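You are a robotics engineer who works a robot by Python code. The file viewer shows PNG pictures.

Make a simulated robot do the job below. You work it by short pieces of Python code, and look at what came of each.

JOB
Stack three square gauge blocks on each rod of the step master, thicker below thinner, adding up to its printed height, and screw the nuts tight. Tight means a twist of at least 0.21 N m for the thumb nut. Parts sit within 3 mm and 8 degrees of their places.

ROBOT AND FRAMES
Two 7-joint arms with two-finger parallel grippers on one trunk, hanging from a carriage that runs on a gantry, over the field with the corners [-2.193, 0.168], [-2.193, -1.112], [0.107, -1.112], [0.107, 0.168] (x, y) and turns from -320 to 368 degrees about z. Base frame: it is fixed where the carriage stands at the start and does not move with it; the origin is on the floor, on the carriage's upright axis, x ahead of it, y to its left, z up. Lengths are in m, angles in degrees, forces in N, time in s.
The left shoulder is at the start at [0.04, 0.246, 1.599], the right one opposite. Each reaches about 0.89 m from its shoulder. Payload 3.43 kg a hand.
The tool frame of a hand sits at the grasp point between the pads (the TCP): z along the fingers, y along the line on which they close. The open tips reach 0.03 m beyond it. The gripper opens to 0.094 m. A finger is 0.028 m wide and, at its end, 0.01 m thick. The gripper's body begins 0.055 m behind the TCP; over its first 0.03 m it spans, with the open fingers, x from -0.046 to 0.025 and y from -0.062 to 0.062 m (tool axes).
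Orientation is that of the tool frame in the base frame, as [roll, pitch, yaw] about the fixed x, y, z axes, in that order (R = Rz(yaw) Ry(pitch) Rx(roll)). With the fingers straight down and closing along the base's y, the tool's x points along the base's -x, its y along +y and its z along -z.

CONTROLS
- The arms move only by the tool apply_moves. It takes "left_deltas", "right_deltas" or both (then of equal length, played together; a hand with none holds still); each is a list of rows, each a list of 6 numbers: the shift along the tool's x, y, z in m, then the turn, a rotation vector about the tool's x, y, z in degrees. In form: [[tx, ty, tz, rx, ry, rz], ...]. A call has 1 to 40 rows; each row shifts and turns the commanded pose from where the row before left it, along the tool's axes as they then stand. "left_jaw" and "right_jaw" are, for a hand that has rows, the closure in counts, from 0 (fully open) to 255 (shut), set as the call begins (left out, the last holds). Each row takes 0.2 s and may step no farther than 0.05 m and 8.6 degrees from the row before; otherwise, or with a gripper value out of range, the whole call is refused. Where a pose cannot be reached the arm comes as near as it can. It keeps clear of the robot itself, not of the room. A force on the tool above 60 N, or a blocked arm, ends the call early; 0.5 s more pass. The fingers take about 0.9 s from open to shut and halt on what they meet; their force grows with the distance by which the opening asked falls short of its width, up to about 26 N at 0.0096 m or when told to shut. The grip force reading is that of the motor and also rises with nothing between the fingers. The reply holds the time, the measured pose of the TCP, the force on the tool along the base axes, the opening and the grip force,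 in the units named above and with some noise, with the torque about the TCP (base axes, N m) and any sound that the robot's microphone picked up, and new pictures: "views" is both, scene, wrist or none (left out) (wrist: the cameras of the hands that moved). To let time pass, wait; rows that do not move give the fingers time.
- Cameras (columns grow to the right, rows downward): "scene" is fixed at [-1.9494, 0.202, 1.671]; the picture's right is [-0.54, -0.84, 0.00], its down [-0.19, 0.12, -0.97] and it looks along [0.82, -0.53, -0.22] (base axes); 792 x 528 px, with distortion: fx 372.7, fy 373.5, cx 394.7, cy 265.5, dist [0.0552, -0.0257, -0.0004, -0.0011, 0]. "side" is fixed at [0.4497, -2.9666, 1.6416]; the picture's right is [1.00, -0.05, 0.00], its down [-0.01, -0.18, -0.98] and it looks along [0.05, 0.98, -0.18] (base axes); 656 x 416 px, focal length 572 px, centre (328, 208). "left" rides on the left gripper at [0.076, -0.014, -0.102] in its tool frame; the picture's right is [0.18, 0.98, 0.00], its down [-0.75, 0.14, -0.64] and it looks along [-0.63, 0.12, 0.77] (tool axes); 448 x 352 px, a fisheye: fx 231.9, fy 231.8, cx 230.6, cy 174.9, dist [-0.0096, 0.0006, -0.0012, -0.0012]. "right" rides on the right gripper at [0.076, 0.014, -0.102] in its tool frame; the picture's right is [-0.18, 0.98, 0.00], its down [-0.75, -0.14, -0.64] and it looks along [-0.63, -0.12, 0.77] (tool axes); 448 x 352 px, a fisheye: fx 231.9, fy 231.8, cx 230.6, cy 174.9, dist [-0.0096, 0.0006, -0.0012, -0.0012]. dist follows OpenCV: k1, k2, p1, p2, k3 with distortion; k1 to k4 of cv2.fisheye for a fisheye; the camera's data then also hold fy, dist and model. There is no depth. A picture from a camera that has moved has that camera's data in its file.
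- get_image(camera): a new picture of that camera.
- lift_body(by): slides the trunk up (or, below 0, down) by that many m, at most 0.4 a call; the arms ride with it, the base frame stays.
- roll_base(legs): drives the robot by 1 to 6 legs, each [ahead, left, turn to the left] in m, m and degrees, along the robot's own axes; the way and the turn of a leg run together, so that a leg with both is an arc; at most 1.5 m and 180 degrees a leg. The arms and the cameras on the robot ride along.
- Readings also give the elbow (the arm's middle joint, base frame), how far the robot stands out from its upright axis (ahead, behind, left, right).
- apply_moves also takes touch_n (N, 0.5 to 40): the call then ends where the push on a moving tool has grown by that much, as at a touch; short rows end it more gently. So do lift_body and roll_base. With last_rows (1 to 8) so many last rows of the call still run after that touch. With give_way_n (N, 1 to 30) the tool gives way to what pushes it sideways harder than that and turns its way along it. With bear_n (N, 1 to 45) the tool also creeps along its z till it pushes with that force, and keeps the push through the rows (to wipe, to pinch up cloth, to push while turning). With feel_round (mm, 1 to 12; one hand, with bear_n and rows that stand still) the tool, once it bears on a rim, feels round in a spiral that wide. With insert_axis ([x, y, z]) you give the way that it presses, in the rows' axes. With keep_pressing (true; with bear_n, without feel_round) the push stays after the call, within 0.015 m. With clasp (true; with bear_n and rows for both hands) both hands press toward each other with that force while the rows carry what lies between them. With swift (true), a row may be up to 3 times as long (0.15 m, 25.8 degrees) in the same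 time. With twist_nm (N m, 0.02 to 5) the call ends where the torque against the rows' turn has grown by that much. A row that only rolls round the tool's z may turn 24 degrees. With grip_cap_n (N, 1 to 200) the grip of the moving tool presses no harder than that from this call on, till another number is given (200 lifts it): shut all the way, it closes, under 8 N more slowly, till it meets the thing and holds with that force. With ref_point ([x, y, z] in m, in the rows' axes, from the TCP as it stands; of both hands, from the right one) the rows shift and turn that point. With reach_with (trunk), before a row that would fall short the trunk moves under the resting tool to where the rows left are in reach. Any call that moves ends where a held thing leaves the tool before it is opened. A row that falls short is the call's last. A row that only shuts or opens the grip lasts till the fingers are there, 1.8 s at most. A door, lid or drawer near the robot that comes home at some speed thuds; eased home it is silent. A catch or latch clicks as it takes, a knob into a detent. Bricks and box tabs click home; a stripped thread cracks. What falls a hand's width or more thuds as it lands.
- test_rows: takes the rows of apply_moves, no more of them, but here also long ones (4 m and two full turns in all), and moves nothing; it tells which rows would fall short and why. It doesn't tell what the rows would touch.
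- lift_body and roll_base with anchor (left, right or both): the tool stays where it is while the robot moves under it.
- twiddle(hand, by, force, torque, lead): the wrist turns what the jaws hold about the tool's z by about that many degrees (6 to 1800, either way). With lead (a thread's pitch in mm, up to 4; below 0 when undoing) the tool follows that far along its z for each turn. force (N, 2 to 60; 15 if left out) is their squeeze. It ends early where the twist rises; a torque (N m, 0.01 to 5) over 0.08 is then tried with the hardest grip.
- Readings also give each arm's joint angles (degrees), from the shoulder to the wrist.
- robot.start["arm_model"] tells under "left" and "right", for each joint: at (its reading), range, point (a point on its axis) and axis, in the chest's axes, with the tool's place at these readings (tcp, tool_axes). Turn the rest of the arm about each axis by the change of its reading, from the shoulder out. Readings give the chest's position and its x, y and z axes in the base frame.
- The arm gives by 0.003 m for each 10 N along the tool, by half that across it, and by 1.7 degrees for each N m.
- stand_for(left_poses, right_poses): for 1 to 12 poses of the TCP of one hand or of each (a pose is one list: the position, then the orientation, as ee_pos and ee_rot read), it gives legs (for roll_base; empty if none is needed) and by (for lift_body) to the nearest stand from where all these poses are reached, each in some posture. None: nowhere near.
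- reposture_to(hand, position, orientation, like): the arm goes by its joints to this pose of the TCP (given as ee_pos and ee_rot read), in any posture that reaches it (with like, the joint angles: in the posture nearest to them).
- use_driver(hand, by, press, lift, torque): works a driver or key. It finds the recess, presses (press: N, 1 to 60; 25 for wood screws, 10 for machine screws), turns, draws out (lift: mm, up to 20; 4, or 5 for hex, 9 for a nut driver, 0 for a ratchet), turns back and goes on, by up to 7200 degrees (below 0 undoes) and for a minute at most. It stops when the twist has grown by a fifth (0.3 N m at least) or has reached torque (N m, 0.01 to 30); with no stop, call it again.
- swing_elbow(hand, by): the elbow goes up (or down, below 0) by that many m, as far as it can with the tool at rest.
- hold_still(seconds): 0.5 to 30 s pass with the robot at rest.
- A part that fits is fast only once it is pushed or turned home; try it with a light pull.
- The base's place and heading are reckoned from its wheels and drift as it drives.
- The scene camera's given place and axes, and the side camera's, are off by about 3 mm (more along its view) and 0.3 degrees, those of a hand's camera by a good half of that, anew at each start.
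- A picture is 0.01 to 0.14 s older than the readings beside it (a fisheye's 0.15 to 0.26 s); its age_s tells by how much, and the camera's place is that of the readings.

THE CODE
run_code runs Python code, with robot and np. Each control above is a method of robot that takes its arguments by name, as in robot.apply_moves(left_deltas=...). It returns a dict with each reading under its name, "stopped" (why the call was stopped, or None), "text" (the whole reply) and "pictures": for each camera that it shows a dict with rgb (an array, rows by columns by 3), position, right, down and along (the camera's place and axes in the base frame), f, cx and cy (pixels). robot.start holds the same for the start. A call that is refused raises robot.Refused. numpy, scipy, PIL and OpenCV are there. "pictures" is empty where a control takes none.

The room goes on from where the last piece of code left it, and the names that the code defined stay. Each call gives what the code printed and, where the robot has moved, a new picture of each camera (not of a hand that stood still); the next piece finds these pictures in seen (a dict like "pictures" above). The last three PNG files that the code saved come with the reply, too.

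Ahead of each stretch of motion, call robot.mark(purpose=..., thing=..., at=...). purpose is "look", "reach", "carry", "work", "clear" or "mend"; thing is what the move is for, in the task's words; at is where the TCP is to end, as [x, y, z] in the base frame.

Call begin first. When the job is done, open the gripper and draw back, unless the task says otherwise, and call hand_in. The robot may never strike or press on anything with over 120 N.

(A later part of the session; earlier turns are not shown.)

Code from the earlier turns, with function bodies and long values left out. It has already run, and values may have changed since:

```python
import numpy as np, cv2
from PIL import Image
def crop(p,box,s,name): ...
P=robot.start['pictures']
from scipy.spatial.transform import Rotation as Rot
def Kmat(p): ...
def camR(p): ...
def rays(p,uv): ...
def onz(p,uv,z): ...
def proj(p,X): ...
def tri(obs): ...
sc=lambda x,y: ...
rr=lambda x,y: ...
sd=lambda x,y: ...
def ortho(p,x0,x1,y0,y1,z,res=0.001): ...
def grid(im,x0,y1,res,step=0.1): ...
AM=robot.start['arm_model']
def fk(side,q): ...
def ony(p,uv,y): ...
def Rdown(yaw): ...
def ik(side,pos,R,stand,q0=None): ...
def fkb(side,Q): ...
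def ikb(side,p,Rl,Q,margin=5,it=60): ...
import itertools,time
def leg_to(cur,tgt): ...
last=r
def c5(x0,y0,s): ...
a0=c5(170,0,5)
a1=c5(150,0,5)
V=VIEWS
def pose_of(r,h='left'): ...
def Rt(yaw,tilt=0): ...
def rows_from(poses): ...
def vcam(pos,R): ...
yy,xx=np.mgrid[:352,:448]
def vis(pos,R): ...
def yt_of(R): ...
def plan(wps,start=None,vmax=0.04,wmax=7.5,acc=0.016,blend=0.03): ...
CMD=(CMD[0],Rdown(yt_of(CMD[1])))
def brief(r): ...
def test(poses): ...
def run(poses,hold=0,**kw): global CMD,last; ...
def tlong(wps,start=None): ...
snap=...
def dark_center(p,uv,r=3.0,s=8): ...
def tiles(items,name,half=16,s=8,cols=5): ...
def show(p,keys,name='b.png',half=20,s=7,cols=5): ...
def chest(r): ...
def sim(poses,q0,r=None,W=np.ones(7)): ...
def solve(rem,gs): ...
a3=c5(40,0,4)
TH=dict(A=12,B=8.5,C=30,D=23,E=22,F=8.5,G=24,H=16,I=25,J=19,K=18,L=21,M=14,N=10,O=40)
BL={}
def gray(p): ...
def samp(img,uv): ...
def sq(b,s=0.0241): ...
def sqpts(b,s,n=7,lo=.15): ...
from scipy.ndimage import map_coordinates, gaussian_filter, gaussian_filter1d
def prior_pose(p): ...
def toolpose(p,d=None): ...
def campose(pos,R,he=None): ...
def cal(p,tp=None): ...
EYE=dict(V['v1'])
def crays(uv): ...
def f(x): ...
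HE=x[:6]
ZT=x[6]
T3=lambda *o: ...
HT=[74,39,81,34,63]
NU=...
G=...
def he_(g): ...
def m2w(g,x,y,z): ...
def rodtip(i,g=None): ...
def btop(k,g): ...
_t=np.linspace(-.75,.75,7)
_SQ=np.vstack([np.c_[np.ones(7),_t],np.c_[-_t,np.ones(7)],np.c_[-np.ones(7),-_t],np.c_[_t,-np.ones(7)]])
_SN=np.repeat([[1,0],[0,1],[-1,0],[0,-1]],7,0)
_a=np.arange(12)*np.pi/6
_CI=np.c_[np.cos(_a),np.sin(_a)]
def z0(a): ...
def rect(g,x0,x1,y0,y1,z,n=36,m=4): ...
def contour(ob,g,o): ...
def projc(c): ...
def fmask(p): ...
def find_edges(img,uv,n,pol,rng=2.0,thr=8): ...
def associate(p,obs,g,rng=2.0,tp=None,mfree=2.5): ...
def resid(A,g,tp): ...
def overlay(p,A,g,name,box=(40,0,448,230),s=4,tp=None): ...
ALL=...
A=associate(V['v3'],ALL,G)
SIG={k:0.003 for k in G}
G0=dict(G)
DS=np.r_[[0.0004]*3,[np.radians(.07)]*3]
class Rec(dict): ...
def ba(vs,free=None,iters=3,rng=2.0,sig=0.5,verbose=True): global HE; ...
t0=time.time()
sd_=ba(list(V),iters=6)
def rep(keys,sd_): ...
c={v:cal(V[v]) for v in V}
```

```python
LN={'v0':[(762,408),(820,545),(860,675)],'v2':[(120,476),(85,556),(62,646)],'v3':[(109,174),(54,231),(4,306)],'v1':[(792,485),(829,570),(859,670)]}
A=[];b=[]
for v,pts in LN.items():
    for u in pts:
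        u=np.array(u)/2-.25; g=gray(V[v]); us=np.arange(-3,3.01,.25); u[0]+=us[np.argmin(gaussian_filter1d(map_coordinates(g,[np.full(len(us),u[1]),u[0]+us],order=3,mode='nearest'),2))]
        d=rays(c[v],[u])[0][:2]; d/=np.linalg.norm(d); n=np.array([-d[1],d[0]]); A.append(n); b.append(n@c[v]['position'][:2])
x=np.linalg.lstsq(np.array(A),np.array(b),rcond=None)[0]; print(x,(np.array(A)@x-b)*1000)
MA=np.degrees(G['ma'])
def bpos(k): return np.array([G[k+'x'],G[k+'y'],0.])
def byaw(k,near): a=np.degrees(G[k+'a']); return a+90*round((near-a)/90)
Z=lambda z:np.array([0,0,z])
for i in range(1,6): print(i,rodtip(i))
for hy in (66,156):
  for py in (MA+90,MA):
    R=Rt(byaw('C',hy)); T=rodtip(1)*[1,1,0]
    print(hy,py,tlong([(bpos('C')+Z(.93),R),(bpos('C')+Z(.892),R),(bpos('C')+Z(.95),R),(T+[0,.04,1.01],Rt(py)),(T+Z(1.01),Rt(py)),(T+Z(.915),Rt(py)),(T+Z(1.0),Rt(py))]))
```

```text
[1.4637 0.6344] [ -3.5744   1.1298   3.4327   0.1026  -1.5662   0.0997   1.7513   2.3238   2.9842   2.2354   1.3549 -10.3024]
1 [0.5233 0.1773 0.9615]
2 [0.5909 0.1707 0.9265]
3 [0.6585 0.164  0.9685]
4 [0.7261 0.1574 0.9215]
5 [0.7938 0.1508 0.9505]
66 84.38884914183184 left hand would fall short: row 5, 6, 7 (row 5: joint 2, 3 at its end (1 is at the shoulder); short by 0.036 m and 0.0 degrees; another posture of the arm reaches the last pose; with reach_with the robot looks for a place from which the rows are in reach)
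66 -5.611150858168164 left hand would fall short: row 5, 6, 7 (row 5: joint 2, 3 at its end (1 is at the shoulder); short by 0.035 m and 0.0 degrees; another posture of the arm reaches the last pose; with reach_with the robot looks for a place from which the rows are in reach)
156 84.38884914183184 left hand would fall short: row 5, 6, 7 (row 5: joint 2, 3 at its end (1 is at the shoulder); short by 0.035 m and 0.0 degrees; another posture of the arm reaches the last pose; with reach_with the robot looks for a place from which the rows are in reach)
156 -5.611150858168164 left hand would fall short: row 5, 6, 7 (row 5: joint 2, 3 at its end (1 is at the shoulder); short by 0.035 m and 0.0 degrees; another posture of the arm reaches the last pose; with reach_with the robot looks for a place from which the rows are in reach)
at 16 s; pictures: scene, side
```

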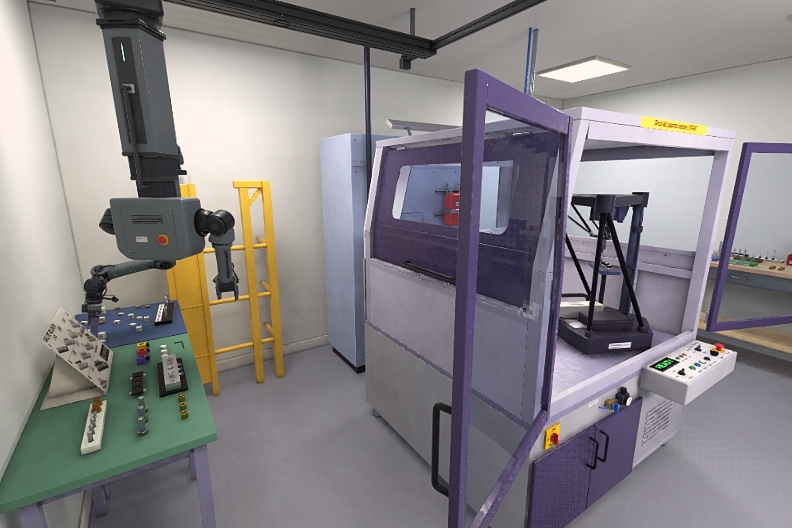

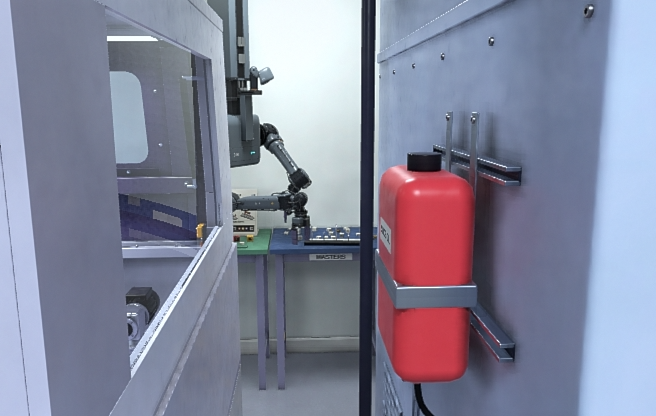

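```python
def nullcurve(pos,R,stand,n=300):
    x,y,h,z=stand; Rb=Rot.from_euler('z',h,degrees=True).as_matrix(); rg=np.array(AM['left']['range'])
    Q0=np.random.default_rng(0).uniform(rg[:,0],rg[:,1],(n,7)); Q0[:,6]*=.3; Q0[:,5]=-abs(Q0[:,5])
    Q,e,pts=ikb('left',Rb.T@(np.array(pos)-[x,y,z]),Rb.T@R,Q0,margin=1,it=50); ok=e<1e-3
    Q=Q[ok]; E=pts[ok,3]@Rb.T+[x,y,z]
    S=Rb@np.array([.04,.2462,0])+[x,y,z]; Wp=np.array(pos)-R[:,2]*0.19; a=(Wp-S)/np.linalg.norm(Wp-S); d=np.array([0,0,-1.])+a*a[2]; d/=np.linalg.norm(d); l=np.cross(a,d)*-1
    sw=np.degrees(np.arctan2((E-S)@np.cross(Z(1),a)/np.linalg.norm(np.cross(Z(1),a)),(E-S)@d)); o=np.argsort(sw)
    return sw[o],Q[o],E[o]
def pn(name,pos,R,stand):
    sw,Q,E=nullcurve(pos,R,stand); print(name,stand); l=-999
    for s,q,e in zip(sw,Q,E):
        if s-l>14 and abs(s)<100: print('    ',round(s),np.round(q).astype(int),np.round(e,2)); l=s
S0=(0.1003,0.1427,-36.1,1.465)
pn('now',*CMD,S0)
for st in (S0,(0.1,0.12,-15,1.465)):
    pn('C',bpos('C')+Z(.89),Rt(66),st); pn('A',bpos('A')+Z(.882),Rt(69),st); pn('B',bpos('B')+Z(.882),Rt(48),st); pn('r1',rodtip(1)+Z(.045),Rt(84),st)
```

```text
now (0.1003, 0.1427, -36.1, 1.465)
     -99 [ 69   9 141 122  45 -40 -74] [0.56 0.2  1.32]
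     -75 [ 55  -6 127 121  60 -46 -63] [0.49 0.15 1.26]
     -58 [ 43 -14 114 120  71 -52 -56] [0.42 0.14 1.21]
     -42 [ 30 -19 100 119  81 -58 -49] [0.36 0.16 1.18]
     6 [ -9 -22  88 118 -83 -90 132] [0.18 0.27 1.14]
     23 [-29 -22  48 123  35 -86  50] [0.11 0.31 1.17]
     78 [ -51   17   40  118  -83  -59 -163] [0.16 0.55 1.25]
     94 [ -59   28   33  120  -73  -53 -157] [0.19 0.6  1.29]
C (0.1003, 0.1427, -36.1, 1.465)
     -96 [  61    9  141  109   55  -41 -106] [0.55 0.21 1.28]
     -74 [ 49  -4 126 108  66 -50 -94] [0.48 0.18 1.23]
     -58 [ 39 -11 114 107  72 -58 -85] [0.42 0.17 1.19]
     -38 [ 25 -18  97 106  78 -67 -73] [0.34 0.18 1.16]
     -24 [ 13 -20  84 106  79 -75 -60] [0.29 0.2  1.15]
     6 [-10 -22  82 109 -57 -82  76] [0.18 0.27 1.14]
     26 [-22 -12  69 105 -79 -74 112] [0.16 0.35 1.15]
     43 [-32  -4  57 106 -77 -65 125] [0.15 0.42 1.17]
     59 [-40   5  46 107 -72 -57 135] [0.15 0.48 1.2 ]
     77 [-49  18  35 108 -64 -49 146] [0.17 0.54 1.24]
A (0.1003, 0.1427, -36.1, 1.465)
     -81 [  54    7  146  112   54  -51 -106] [0.52 0.21 1.25]
     -63 [ 47  -6 135 112  60 -57 -94] [0.46 0.17 1.22]
     -46 [ 37 -16 122 111  64 -64 -80] [0.39 0.15 1.19]
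     39 [-31 -22  67 111 -64 -67  99] [0.09 0.33 1.18]
     61 [-45 -10  50 112 -61 -59 118] [0.08 0.42 1.21]
     77 [-53   1  39 112 -56 -52 129] [0.09 0.49 1.24]
B (0.1003, 0.1427, -36.1, 1.465)
     -85 [  48   27  146   99   62  -41 -141] [0.54 0.34 1.25]
     -66 [  40   15  135   97   71  -51 -130] [0.49 0.3  1.2 ]
     -45 [  29    5  121   96   78  -63 -118] [0.43 0.27 1.16]
     -30 [  20   -2  110   96   80  -72 -106] [0.37 0.27 1.14]
     -15 [ 11  -8 100  97  74 -80 -90] [0.32 0.27 1.13]
     -1 [  4 -18 100 104  15 -85 -30] [0.25 0.24 1.13]
     14 [ -7 -12 104  97 -73 -80  53] [0.22 0.31 1.13]
     31 [-19  -9  90  96 -80 -71  73] [0.17 0.36 1.14]
     59 [-38  -3  68  97 -74 -55  91] [0.13 0.45 1.19]
     78 [-49   5  54  98 -66 -45 101] [0.12 0.51 1.23]
     92 [-57  13  45  99 -59 -38 109] [0.13 0.55 1.27]
r1 (0.1003, 0.1427, -36.1, 1.465)
     -23 [  -9  -22   30  121  -51 -109  136] [0.19 0.24 1.14]
     -8 [ -16   -9   14  123  -18 -105  122] [0.2  0.32 1.13]
     6 [ -18    4    0  123   15 -105  107] [0.23 0.38 1.13]
     21 [ -14   18  -14  121   47 -108   94] [0.29 0.43 1.14]
     38 [  -5   32  -32  118   76 -114   83] [0.37 0.45 1.17]
     89 [ 36  58 -63 118 -83 -33 -99] [0.54 0.46 1.31]
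C (0.1, 0.12, -15, 1.465)
     -88 [ 53 -22 110 102  62 -40 -86] [0.42 0.19 1.26]
     -39 [ 14 -22  59  98  83 -66 -59] [0.27 0.22 1.15]
     -16 [ -1 -14  38  98  83 -79 -41] [0.2  0.28 1.13]
     -2 [-14 -12  32 105  42 -86   5] [0.14 0.31 1.13]
     12 [-13  -1  46  99 -80 -81 116] [0.15 0.38 1.13]
     39 [-20  16  28  98 -83 -66 140] [0.15 0.48 1.15]
     56 [-24  28  17  99 -77 -57 150] [0.16 0.53 1.18]
     76 [-25  43   3 101 -68 -46 160] [0.19 0.59 1.23]
     94 [-22  57 -13 103 -59 -37 170] [0.23 0.63 1.28]
A (0.1, 0.12, -15, 1.465)
     -91 [ 56 -20 124 109  54 -44 -91] [0.43 0.19 1.27]
     1 [-23 -22  44 112  -4 -81  40] [0.08 0.27 1.16]
     15 [-25 -10  46 108 -61 -77  98] [0.07 0.34 1.15]
     30 [-29   1  38 107 -71 -71 120] [0.07 0.41 1.16]
     54 [-36  19  23 107 -69 -60 140] [0.08 0.5  1.19]
     97 [-38  53  -5 110 -51 -42 166] [0.17 0.63 1.28]
B (0.1, 0.12, -15, 1.465)
     -79 [  50   -3  116   96   66  -43 -120] [0.45 0.29 1.23]
     -64 [  40   -8  104   95   72  -51 -112] [0.4  0.28 1.2 ]
     -35 [ 20 -11  79  93  80 -68 -95] [0.31 0.28 1.15]
     -19 [  8 -11  66  94  78 -78 -80] [0.25 0.3  1.13]
     -4 [ -3 -13  58  99  47 -85 -42] [0.19 0.3  1.13]
     10 [-10  -6  69  96 -67 -82  61] [0.16 0.36 1.13]
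     25 [-16   3  60  93 -80 -74  83] [0.14 0.41 1.14]
     45 [-25  13  47  93 -78 -63  98] [0.11 0.47 1.16]
     62 [-33  23  36  95 -73 -52 108] [0.1  0.53 1.2 ]
     81 [-39  36  25  96 -65 -42 119] [0.11 0.59 1.24]
r1 (0.1, 0.12, -15, 1.465)
     -26 [   1  -22   16  105  -66 -113  146] [0.21 0.22 1.15]
     -10 [  -4   -8   -1  109  -29 -107  127] [0.2  0.3  1.13]
     5 [  -2    5  -19  110   14 -107  105] [0.22 0.36 1.13]
     19 [   6   15  -36  107   52 -110   85] [0.28 0.4  1.14]
     88 [  57   37  -82  103  -83  -28 -109] [0.49 0.46 1.31]
at 16 s; pictures: none, as the robot has not moved
```

```python
R=Rt(byaw('C',66)); T=rodtip(1)*[1,1,0]
pre=[(bpos('C')+Z(.93),R),(bpos('C')+Z(.892),R),(bpos('C')+Z(.95),R)]
for via in ([],[((0.55,0.38,0.98),Rt(40))],[((0.6,0.35,0.99),Rt(40))],[((0.52,0.33,0.97),Rt(30))],[((0.66,0.36,0.99),Rt(30))]):
    print(via and via[0][0],tlong(pre+via+[(T+Z(1.005),Rt(MA)),(T+Z(.915),Rt(MA)),(T+Z(1.0),Rt(MA))]))
for X in ((0.52,0.36,0.98),(0.55,0.36,0.98),(0.5,0.3,0.99)): pn(X,X,Rt(35),S0)
```

```text
[] left hand would fall short: row 4, 5, 6 (row 4: joint 2, 3 at its end (1 is at the shoulder); short by 0.046 m and 11.0 degrees; another posture of the arm reaches the last pose; with reach_with the robot looks for a place from which the rows are in reach)
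(0.55, 0.38, 0.98) left hand would fall short: row 5, 6, 7 (row 5: joint 2, 3 at its end (1 is at the shoulder); short by 0.033 m and 7.0 degrees; another posture of the arm reaches the last pose; with reach_with the robot looks for a place from which the rows are in reach)
(0.6, 0.35, 0.99) left hand would fall short: row 5, 6, 7 (row 5: joint 2, 3 at its end (1 is at the shoulder); short by 0.028 m and 7.0 degrees; another posture of the arm reaches the last pose; with reach_with the robot looks for a place from which the rows are in reach)
(0.52, 0.33, 0.97) left hand would fall short: row 5, 6, 7 (row 5: joint 2, 3 at its end (1 is at the shoulder); short by 0.036 m and 8.0 degrees; another posture of the arm reaches the last pose; with reach_with the robot looks for a place from which the rows are in reach)
(0.66, 0.36, 0.99) left hand would fall short: row 5, 6, 7 (row 5: joint 2, 3 at its end (1 is at the shoulder); short by 0.027 m and 4.0 degrees; another posture of the arm reaches the last pose; with reach_with the robot looks for a place from which the rows are in reach)
(0.52, 0.36, 0.98) (0.1003, 0.1427, -36.1, 1.465)
     -95 [  66  -17  115  120   73  -36 -122] [0.48 0.08 1.32]
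     -7 [-13 -22  52 124 -19 -99  34] [0.17 0.26 1.15]
     7 [-22 -12  34 124  19 -99  16] [0.16 0.34 1.15]
     22 [ -26    1   20  122   55 -102    0] [0.19 0.41 1.15]
     36 [ -28   15    9  119   81 -108  -10] [0.23 0.47 1.16]
     84 [-36  50  16 119 -83 -40 169] [0.35 0.59 1.28]
(0.55, 0.36, 0.98) (0.1003, 0.1427, -36.1, 1.465)
     -97 [  68  -15  114  116   72  -32 -119] [0.49 0.09 1.33]
     -37 [  20  -22   89  114  -83 -111   64] [0.31 0.17 1.16]
     -20 [   4  -22   70  118  -54 -104   53] [0.25 0.22 1.14]
     -4 [ -12  -16   48  120  -11 -101   32] [0.2  0.29 1.14]
     11 [ -20   -5   30  119   31 -101   10] [0.2  0.36 1.14]
     31 [ -23   14   13  116   74 -108   -9] [0.25 0.45 1.15]
     84 [-31  53  14 114 -83 -38 168] [0.38 0.58 1.28]
(0.5, 0.3, 0.99) (0.1003, 0.1427, -36.1, 1.465)
     -9 [-20 -22  39 128 -22 -99  49] [0.14 0.28 1.15]
     7 [-28  -9  21 128  16 -99  33] [0.15 0.36 1.15]
     21 [ -30    5    8  127   47 -101   19] [0.18 0.43 1.16]
     35 [ -28   19   -3  125   74 -106   10] [0.24 0.48 1.17]
     92 [ -20   63  -10  125  -78  -39 -171] [0.43 0.58 1.31]
at 16 s; pictures: scene, side
```

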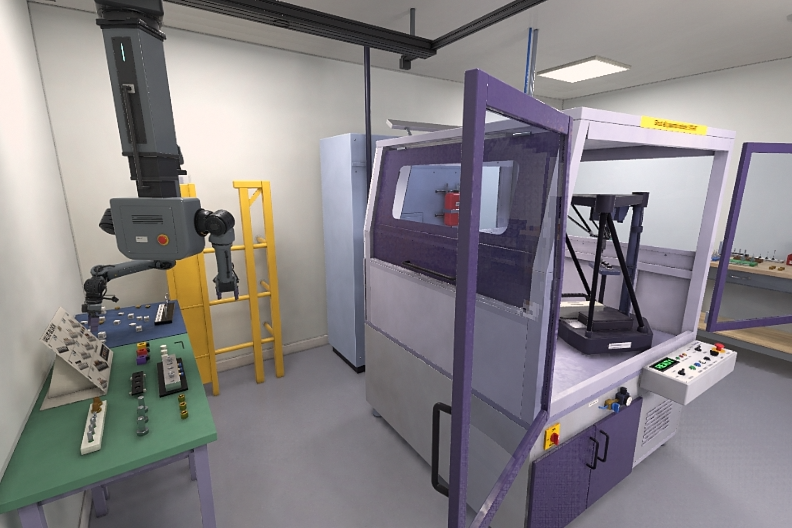

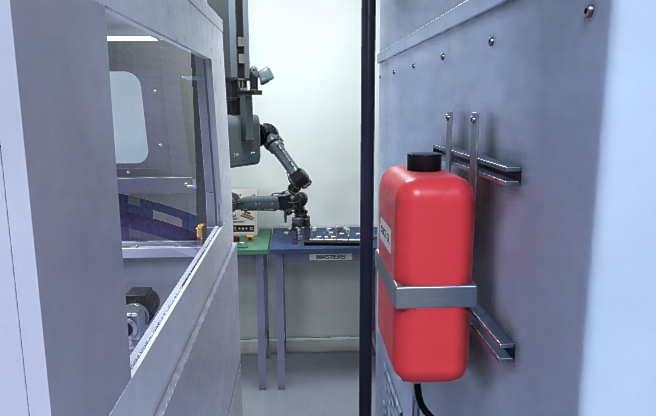

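```python
def jpath(q0,q1):
    c_,Rc=chest(last); Q=np.linspace(q0,q1,9); pp,RR,pts,_=fkb('left',Q)
    for q,p_,R_,pt in zip(Q,pp,RR,pts): print('  ',np.round(q).astype(int),np.round(Rc@p_+c_,3),np.round((Rc@R_)[:,2],2),np.round(Rc@pt[3]+c_,2))
def nat(pos,R,sw0=5,st=None):
    sw,Q,E=nullcurve(pos,R,st or S0); ok=np.abs(Q[:,4])<70; i=np.argmin(np.abs(sw-sw0)+1e3*~ok); return Q[i]
o=sim(plan(pre[:2]),last['left_joint angles']); print(np.round(o[-1][0]))
o=sim(plan(pre+[((0.52,0.38,1.0),Rt(66))]),last['left_joint angles']); q0=o[-1][0]
jpath(q0,nat((0.523,0.2,1.02),Rt(MA)))
pn('K',bpos('K')+Z(.915),Rt(25),S0); pn('D',bpos('D')+Z(.915),Rt(63),S0)
for q,e in sim(plan([(bpos('K')+Z(.92),Rt(25)),(bpos('K')+Z(.884),Rt(25))]),last['left_joint angles'])[::2]: print(np.round(q),e)
```

```text
[ 43.  -9. 118. 107.  71. -55. -89.]
   [ 61 -15 108 122  84 -37 -97] [0.52 0.38 1.  ] [ 0. -0. -1.] [0.48 0.1  1.3 ]
   [ 51 -13  95 122  74 -46 -83] [0.578 0.483 1.042] [ 0.22  0.27 -0.94] [0.46 0.13 1.25]
   [ 41 -11  82 123  65 -54 -69] [0.641 0.535 1.106] [ 0.44  0.41 -0.8 ] [0.44 0.16 1.21]
   [ 31  -9  69 123  56 -63 -54] [0.702 0.529 1.164] [ 0.63  0.39 -0.67] [0.41 0.19 1.18]
   [ 21  -7  57 124  47 -72 -40] [0.745 0.474 1.195] [ 0.74  0.24 -0.63] [0.38 0.23 1.16]
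   [ 11  -5  44 124  38 -81 -26] [0.755 0.389 1.185] [ 0.72  0.05 -0.69] [0.34 0.26 1.14]
   [  1  -3  31 125  29 -89 -12] [0.72  0.301 1.141] [ 0.56 -0.09 -0.82] [0.3  0.3  1.13]
   [ -9  -1  18 126  20 -98   2] [0.64  0.233 1.078] [ 0.3  -0.11 -0.95] [0.26 0.34 1.13]
   [ -20    1    5  126   11 -107   16] [0.523 0.2   1.021] [-0. -0. -1.] [0.22 0.38 1.14]
K (0.1003, 0.1427, -36.1, 1.465)
     -99 [  62   18  121   80   64  -23 -129] [0.57 0.26 1.3 ]
     -79 [  50   12  106   78   74  -37 -119] [0.53 0.26 1.25]
     -58 [  37    9   90   75   82  -52 -109] [0.49 0.27 1.2 ]
     -14 [ 12  10  58  75  83 -85 -80] [0.4  0.34 1.15]
     0 [  1   3  65  88   0 -91  -4] [0.32 0.34 1.13]
     56 [-18  33  43  75 -82 -53 101] [0.35 0.52 1.2 ]
     70 [ 156  140 -146   77  -77  -43  107] [0.35 0.55 1.23]
     86 [-29  49  24  79 -71 -31 115] [0.37 0.58 1.27]
D (0.1003, 0.1427, -36.1, 1.465)
     -96 [  60   18  127   94   65  -30 -105] [0.57 0.27 1.29]
     -82 [ 52  12 118  92  73 -38 -99] [0.53 0.25 1.25]
     -66 [ 42   7 108  90  81 -48 -92] [0.49 0.25 1.21]
     -4 [  4   1  92  90 -83 -94  90] [0.32 0.33 1.13]
     62 [-32  25  49  90 -83 -50 140] [0.26 0.53 1.2 ]
     80 [ 139  146 -140   92  -74  -39  147] [0.27 0.58 1.25]
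[ 49. -10. 120. 119.  66. -49. -61.] [0.4555 0.1463 1.2327]
[ 48.  -8. 116. 115.  69. -47. -71.] [0.4623 0.1579 1.2297]
[ 47.  -5. 111. 108.  73. -46. -83.] [0.4717 0.1752 1.2263]
[ 46.  -1. 107. 101.  76. -45. -94.] [0.4824 0.1957 1.2238]
[  45.    3.  103.   92.   78.  -45. -104.] [0.4942 0.2196 1.2233]
[  44.    8.  100.   81.   79.  -44. -112.] [0.5072 0.2472 1.2256]
[  43.   10.  101.   72.   72.  -44. -109.] [0.5063 0.2634 1.2206]
at 16 s; pictures: none, as the robot has not moved
```

```python
def toolpx(X):
    o,M=campose(np.zeros(3),np.eye(3)); return projc((np.atleast_2d(X)-o)@M)
def draw(p,segs,name,box=(90,90,360,230),s=6):
    im=cv2.resize(p['rgb'][box[1]:box[3],box[0]:box[2]],None,fx=s,fy=s,interpolation=cv2.INTER_CUBIC)
    im=(255*(im/255.)**0.7).astype(np.uint8)
    for uv in segs:
        for q in uv: cv2.circle(im,tuple(np.round((q-box[:2]+.5)*s-.5).astype(int).tolist()),1,(255,255,0),-1)
    Image.fromarray(im).save(name)
segs=[]
for s in (1,-1):
    segs.append(toolpx([[x,s*0.0471,0.03] for x in np.linspace(-.014,.014,9)]))
    for x in (-.014,.014): segs.append(toolpx([[x,s*0.0471,z] for z in np.linspace(-.03,.03,13)]))
draw(V['v3'],segs,'a.png')
k='K'; R=Rt(byaw(k,25)); gp=bpos(k)+Z(G['zt']+0.004+0.03)
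ps=plan([(bpos(k)+[-.02,-.005,.935],R),(gp+Z(.025),R),(gp,R)],blend=0.02); print(len(ps),test(ps))
print(np.round(sim(ps,last['left_joint angles'])[-1][0])); pn('K',gp,R,S0)
```

```text
15 every row is in reach
[  43.   11.  102.   71.   70.  -43. -108.]
K (0.1003, 0.1427, -36.1, 1.465)
     -80 [  48   13  109   72   68  -36 -113] [0.53 0.26 1.24]
     -65 [  40   10   98   71   72  -47 -105] [0.5  0.27 1.21]
     -39 [ 25   7  78  70  74 -66 -87] [0.44 0.29 1.17]
     -24 [ 17   6  68  72  68 -76 -73] [0.4  0.31 1.15]
     -9 [  8   5  61  78  46 -84 -46] [0.36 0.33 1.13]
     5 [  0   6  68  81 -29 -85  23] [0.32 0.36 1.13]
     20 [ -4  15  64  73 -64 -78  61] [0.34 0.42 1.14]
     39 [-11  24  53  70 -74 -66  81] [0.34 0.47 1.17]
     57 [-17  32  41  70 -73 -53  93] [0.35 0.51 1.19]
     71 [-22  40  31  71 -71 -42 102] [0.36 0.54 1.22]
     90 [-27  50  18  73 -65 -29 112] [0.38 0.57 1.26]
at 16 s; pictures: scene, side, a.png
```

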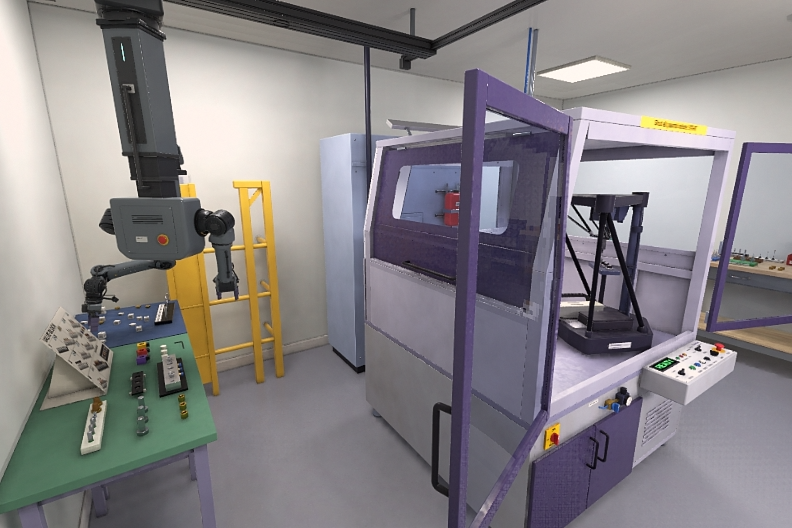

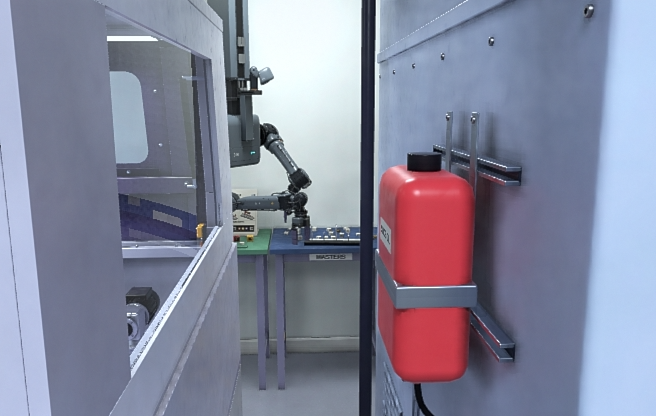

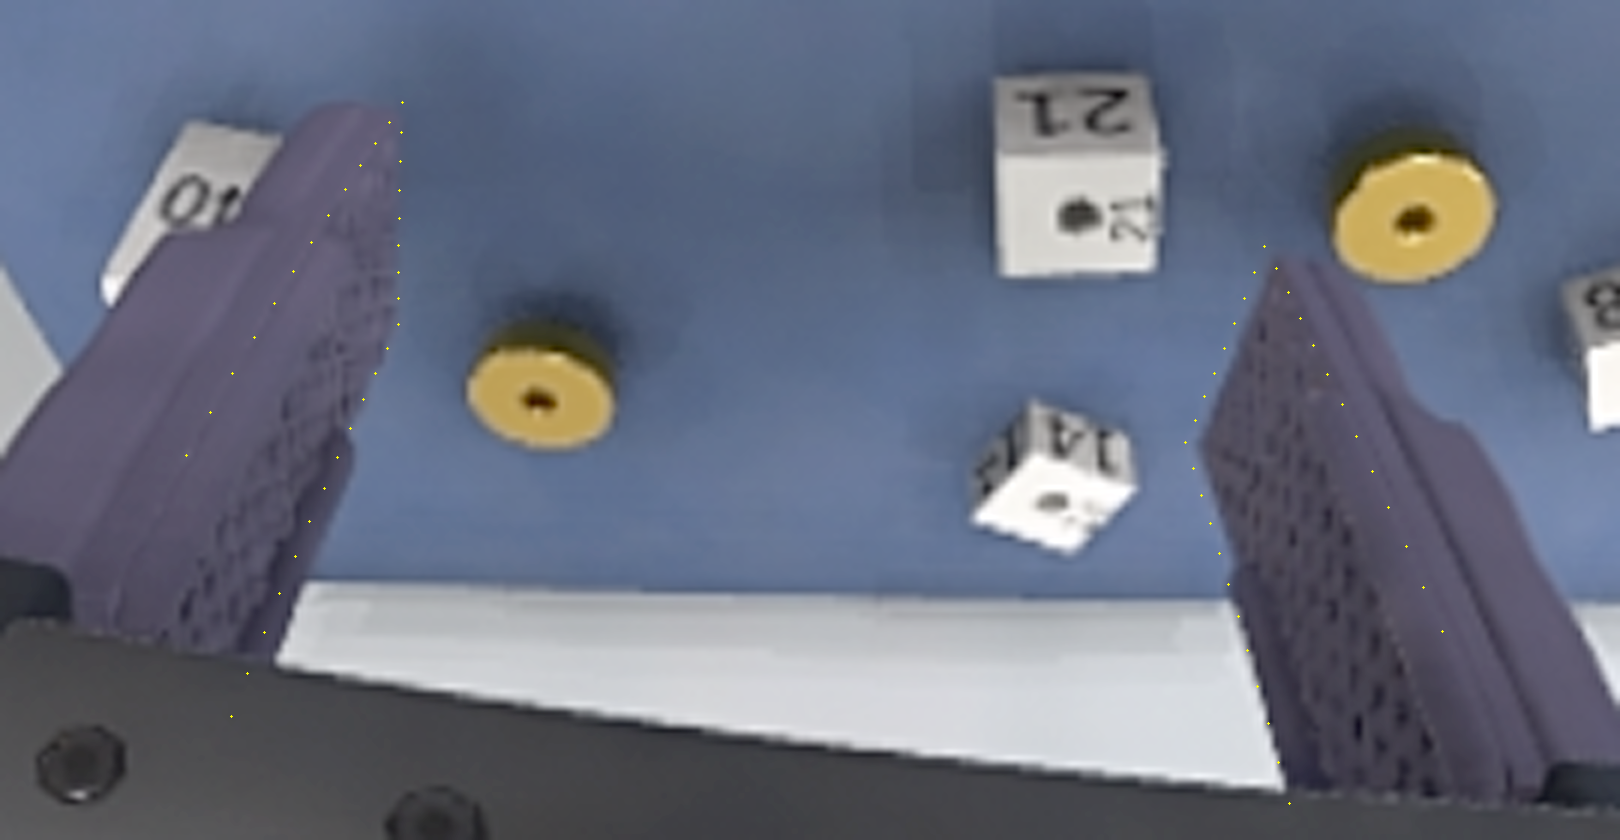

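```python
GONE=set()
def view(name,obs=None,n=4):
    p=snap(name,n); p['pr']=prior_pose(p); p['d']=np.zeros(6); p['w']=last['left_grip_width']
    p['obs']=[o for o in ALL if o[1] not in GONE or o[0] in('rod','label')] if obs is None else obs
    return p
robot.mark(purpose='reach',thing='18 mm gauge block',at=gp.tolist())
run(ps,left_jaw=125)
p=view('k0'); sd_=ba(['k0'],free=[]); print(p['d'][:3]*1000,np.degrees(p['d'][3:])); overlay(p,p['A'],G,'a.png')
```

```text
t 18.9 pos [0.638, 0.5169, 0.8851] rot [-180.0, -0.2, -154.6] F [0.1, -0.5, -1.3] T [0.0, 0.03, 0.0] w 0.0484 g 0.0 q [  53   16  116   73   65  -30 -119] elbow [0.55 0.27 1.26] chest 1.465 stop None err [-0.1  1.4  1.6]
   ["left joints allow a turn about the tool's z of: [310.0, -310.0]"]
[('k0', 135, 0.51)]
[ 0.0546 -0.7977 -0.5657] [-0.027   0.0046 -0.15  ]
at 19 s; pictures: scene, left, side, a.png
```

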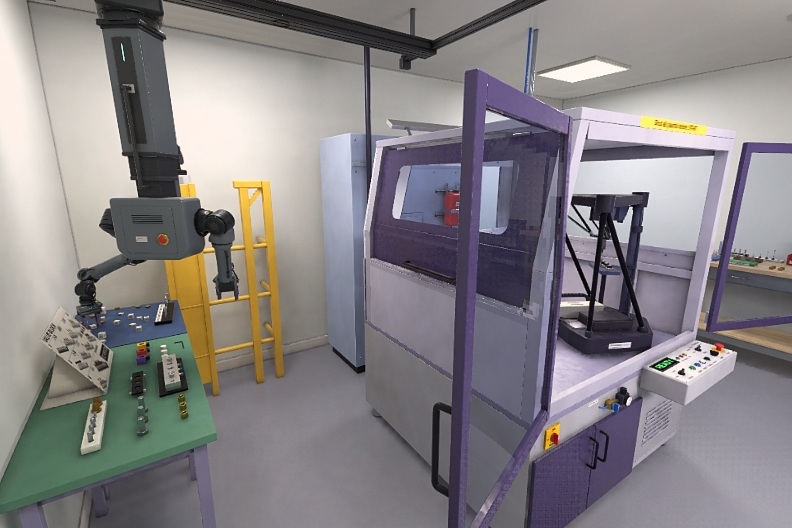

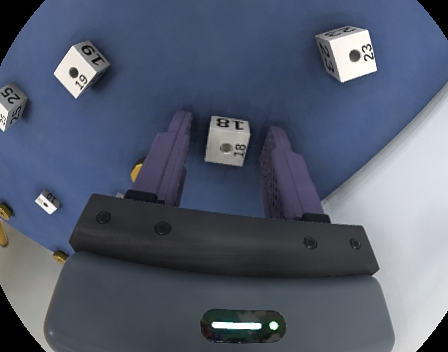

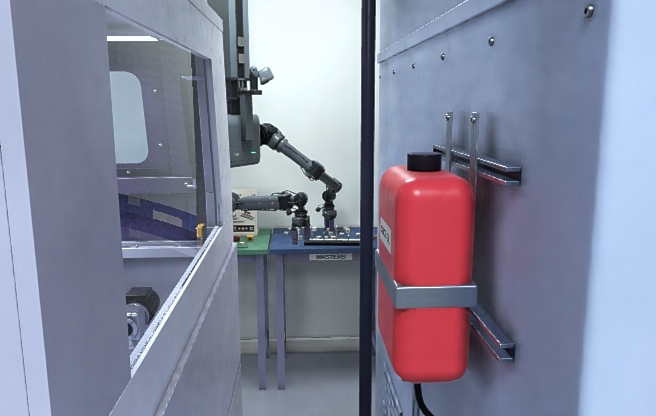

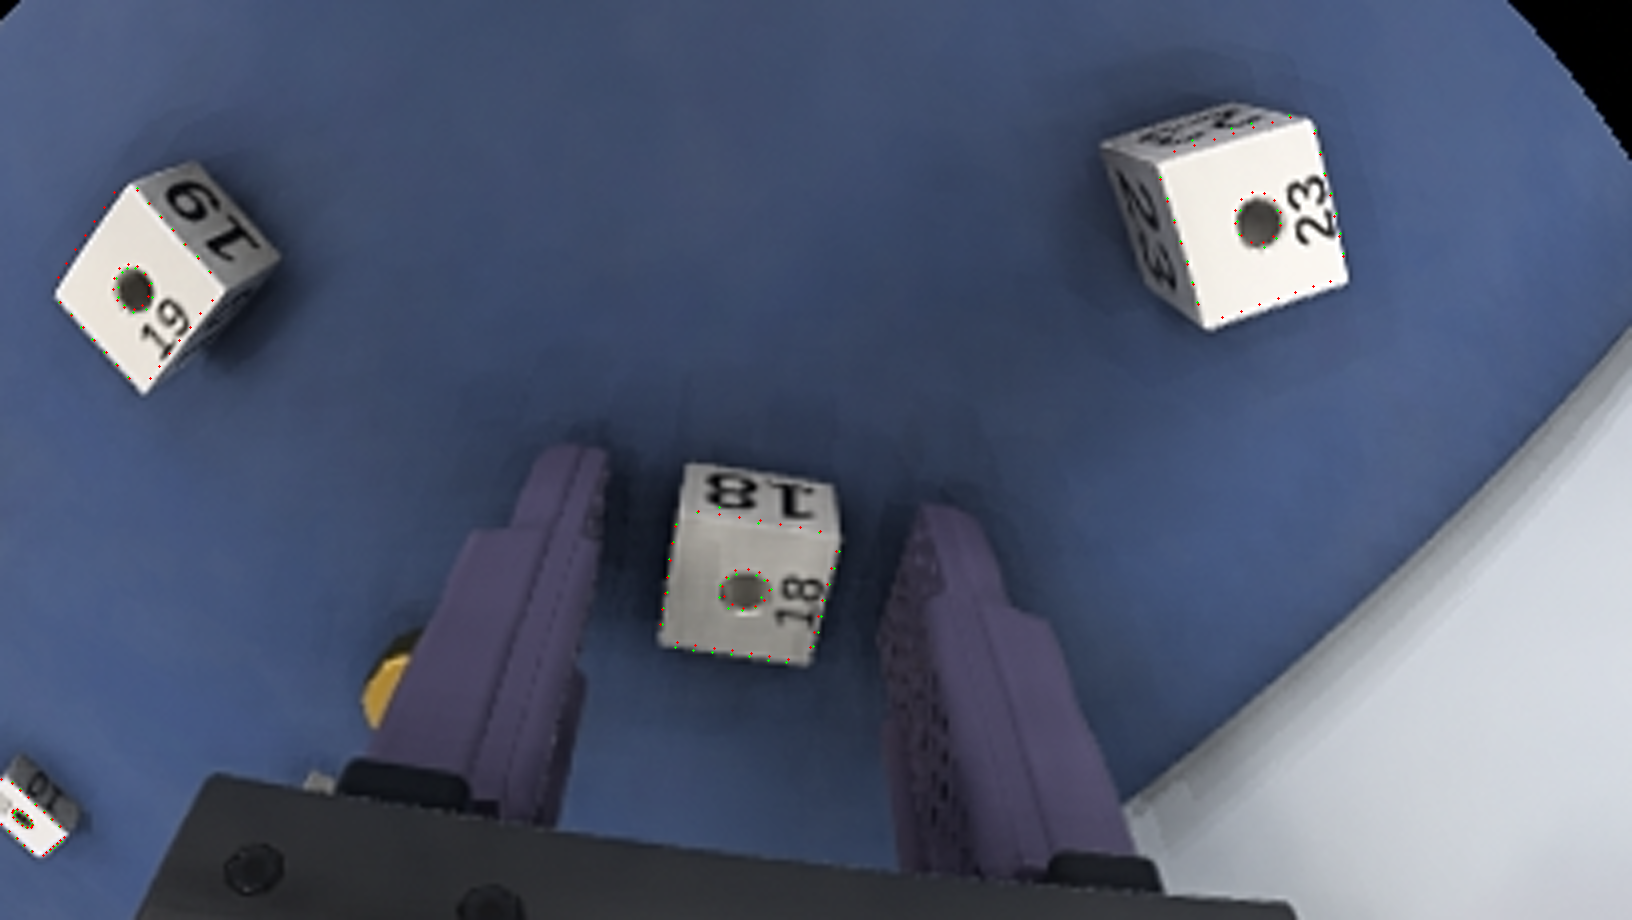

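```python
r=robot.swing_elbow(hand='left',by=-0.14); last=r; print(brief(r)); print(r['text'][-300:])
p=view('k1')
DS=np.r_[[0.0005]*3,[np.radians(.1)]*3]
sd_=ba(list(V),iters=5); rep(['zt','s','rh','bb','bh','mx','my','ma','pp','zp','te','hF','hB']+['he%d'%i for i in range(6)],sd_)
for v in V: print(v,V[v]['d'][:3]*1000,np.degrees(V[v]['d'][3:]))
overlay(p,p['A'],G,'a.png')
```

```text
t 21.0 pos [0.6384, 0.515, 0.8851] rot [-180.0, -0.2, -154.6] F [-0.4, 0.4, -0.5] T [0.0, -0.03, 0.01] w 0.0484 g 0.1 q [  9   5  61  77  51 -83 -50] elbow [0.36 0.33 1.13] chest 1.466 stop None
.5]
right_elbow: [0.1055, -0.0952, 1.1455]
trunk travel left (down, up): [-0.618, 0.163]
robot x, y, heading: [0.0988, 0.1441, -36.0]
stands out: [0.516, 0.094, 0.67, 0.31]
chest position: [0.1007, 0.1422, 1.4658]
chest axes: [[0.8077, -0.5896, 0.0002], [0.5896, 0.8077, 0.0002], [-0.0003, 0.0, 1.0]]
[('v0', 473, 0.22), ('v1', 307, 0.19), ('v2', 408, 0.18), ('v3', 295, 0.2), ('v4', 196, 0.16), ('k0', 163, 0.2), ('k1', 163, 0.27)]
{'zt': (848.98, 1.32), 's': (23.9, 0.08), 'rh': (3.59, 0.09), 'bb': (0.17, 29.74), 'bh': (-0.23, 91.14), 'mx': (658.45, 0.4), 'my': (163.93, 0.4), 'ma': (-5.67, 1.25), 'pp': (67.99, 0.12), 'zp': (871.7, 1.34), 'te': (15.14, 0.34), 'hF': (8.93, 0.25), 'hB': (7.79, 0.68), 'he0': (0.14, 0.33), 'he1': (1.75, 0.32), 'he2': (1.32, 1.32), 'he3': (-0.15, 0.92), 'he4': (0.25, 1.07), 'he5': (-0.02, 1.1)}
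v0 [ 0.489  -0.0116  0.2874] [ 0.0055 -0.0637 -0.0283]
v1 [0.0324 0.0027 0.8048] [ 0.0553 -0.0913 -0.0123]
v2 [ 0.0139 -0.4479 -0.6878] [-0.0597 -0.1069 -0.0515]
v3 [-0.5212  0.277  -0.3358] [ 0.0195 -0.011   0.0108]
v4 [0.1971 0.5157 0.7318] [ 0.0461 -0.0977  0.0366]
k0 [ 0.0207 -0.9355 -0.1952] [-0.0559 -0.0209 -0.0164]
k1 [-0.4819  0.3871 -0.5932] [0.1039 0.1597 0.0493]
at 21 s; pictures: scene, side, a.png
```

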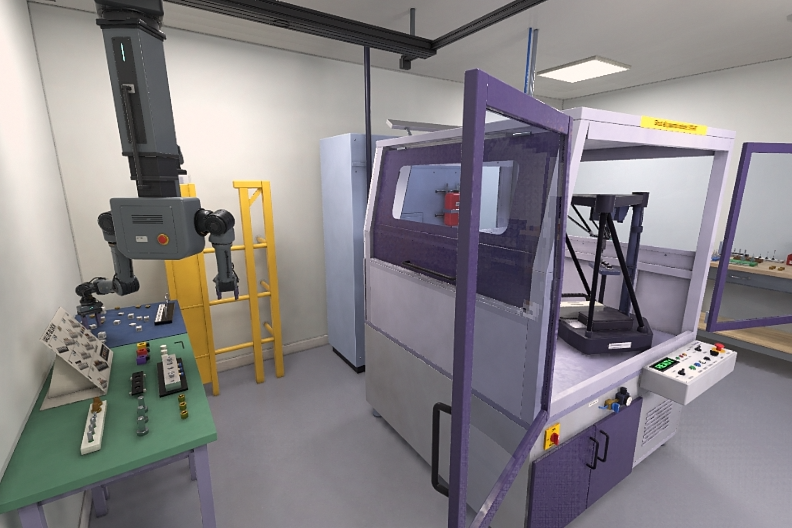

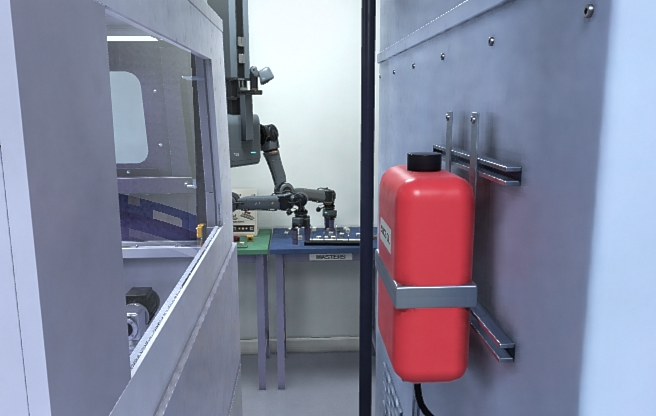

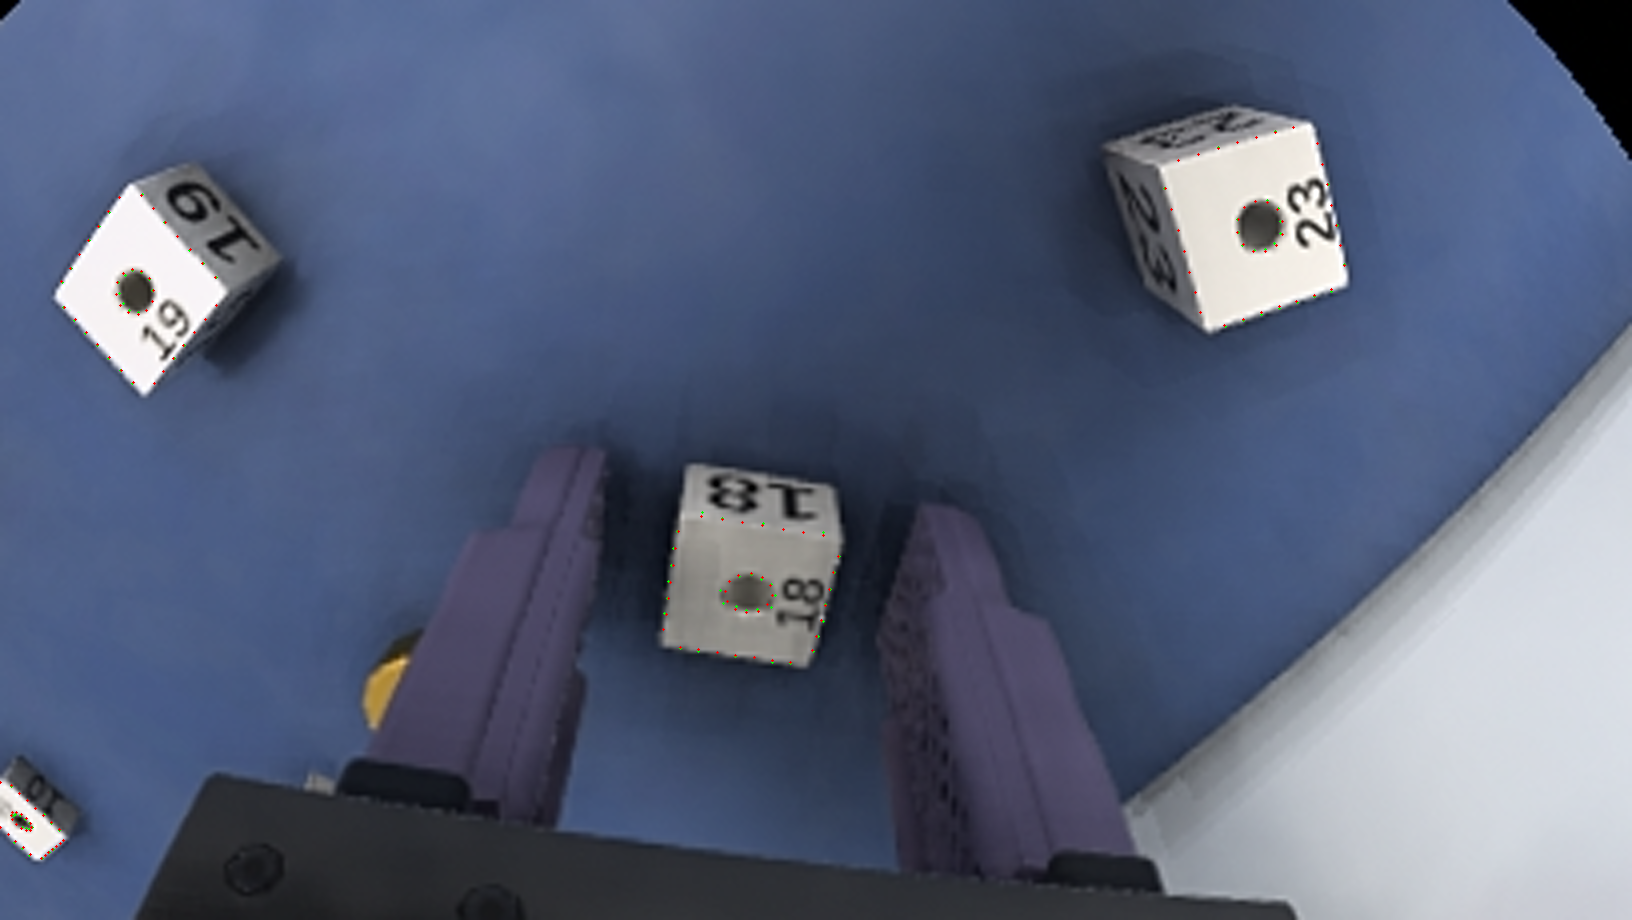

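```python
def resync(p,rot=False):
    global CMD
    tp=toolpose(p); CMD=(tp[0],tp[1] if rot else CMD[1])
def jaw(c,**kw): return run([CMD,CMD],left_jaw=c,**kw)
resync(V['k1'])
HELD=dict(k='K',zb=CMD[0][2]-G['zt']); print(HELD,CMD[0])
def carry_plan(i,zb,yaw=None,gap=0.008,lift=0.03,via=None):
    Rp=Rt(MA if yaw is None else yaw); T=rodtip(i); hv=T+Z(gap+zb); p0,R0=CMD
    d=p0-hv; d[2]=0; L=np.linalg.norm(d); d/=L; n=np.array([-np.sin(G['ma']),np.cos(G['ma']),0])
    pre=hv+(0.5*d+0.5*n)*min(0.06,0.45*L)+Z(0.006)
    w=[(p0+Z(max(lift,0.04)),R0)]+(via or [])+[(pre,Rp),(hv,Rp)]
    return plan(w,blend=0.03)
ps=carry_plan(2,HELD['zb']); t=test(ps); print(len(ps),t); print([np.round(q).astype(int).tolist() for q,e in sim(ps,last['left_joint angles'])[::3]])
if t.startswith('every'):
    robot.mark(purpose='carry',thing='18 mm gauge block to the 39 mm rod',at=(rodtip(2)*[1,1,0]+Z(G['zp']+HELD['zb'])).tolist())
    jaw(255); GONE.add('K'); run(ps); p=view('k2'); sd_=ba(['k2'],free=[]); print(p['d'][:3]*1000,np.degrees(p['d'][3:]),sd_); overlay(p,p['A'],G,'a.png')
```

```text
{'k': 'K', 'zb': np.float64(0.035473798995010686)} [0.6382 0.5153 0.8845]
14 every row is in reach
[[8, 5, 60, 79, 52, -85, -50], [-3, 5, 41, 93, 60, -97, -46], [-10, 8, 19, 103, 61, -102, -36], [-9, 13, -1, 107, 58, -105, -24], [-4, 13, -11, 104, 58, -104, -15]]
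t 22.0 pos [0.6384, 0.5158, 0.8839] rot [-179.9, -0.1, -154.6] F [0.6, 0.6, 0.4] T [0.01, 0.01, 0.01] w 0.0238 g 26.0 q [  9   5  62  77  51 -83 -50] elbow [0.36 0.33 1.14] chest 1.466 stop None err [ 0.2  0.5 -0.6]
   ["left joints allow a turn about the tool's z of: [310.0, -310.0]"]
t 25.9 pos [0.5925, 0.1697, 0.9696] rot [-180.0, 0.0, 174.7] F [-0.4, -0.4, 0.3] T [0.01, -0.02, -0.04] w 0.0238 g 25.8 q [  -8    4    3  107   22 -101    7] elbow [0.28 0.34 1.13] chest 1.466 stop None err [ 1.7 -1.   0.3]
   ["left joints allow a turn about the tool's z of: [190.0, -200.0]"]
[('k2', 329, 0.24)]
[-0.2607  0.6652 -0.7467] [ 0.0394  0.0744 -0.0575] {'k2': array([0.0001, 0.0001, 0.0002, 0.0008, 0.0009, 0.0005])}
at 26 s; pictures: scene, left, side, a.png
```

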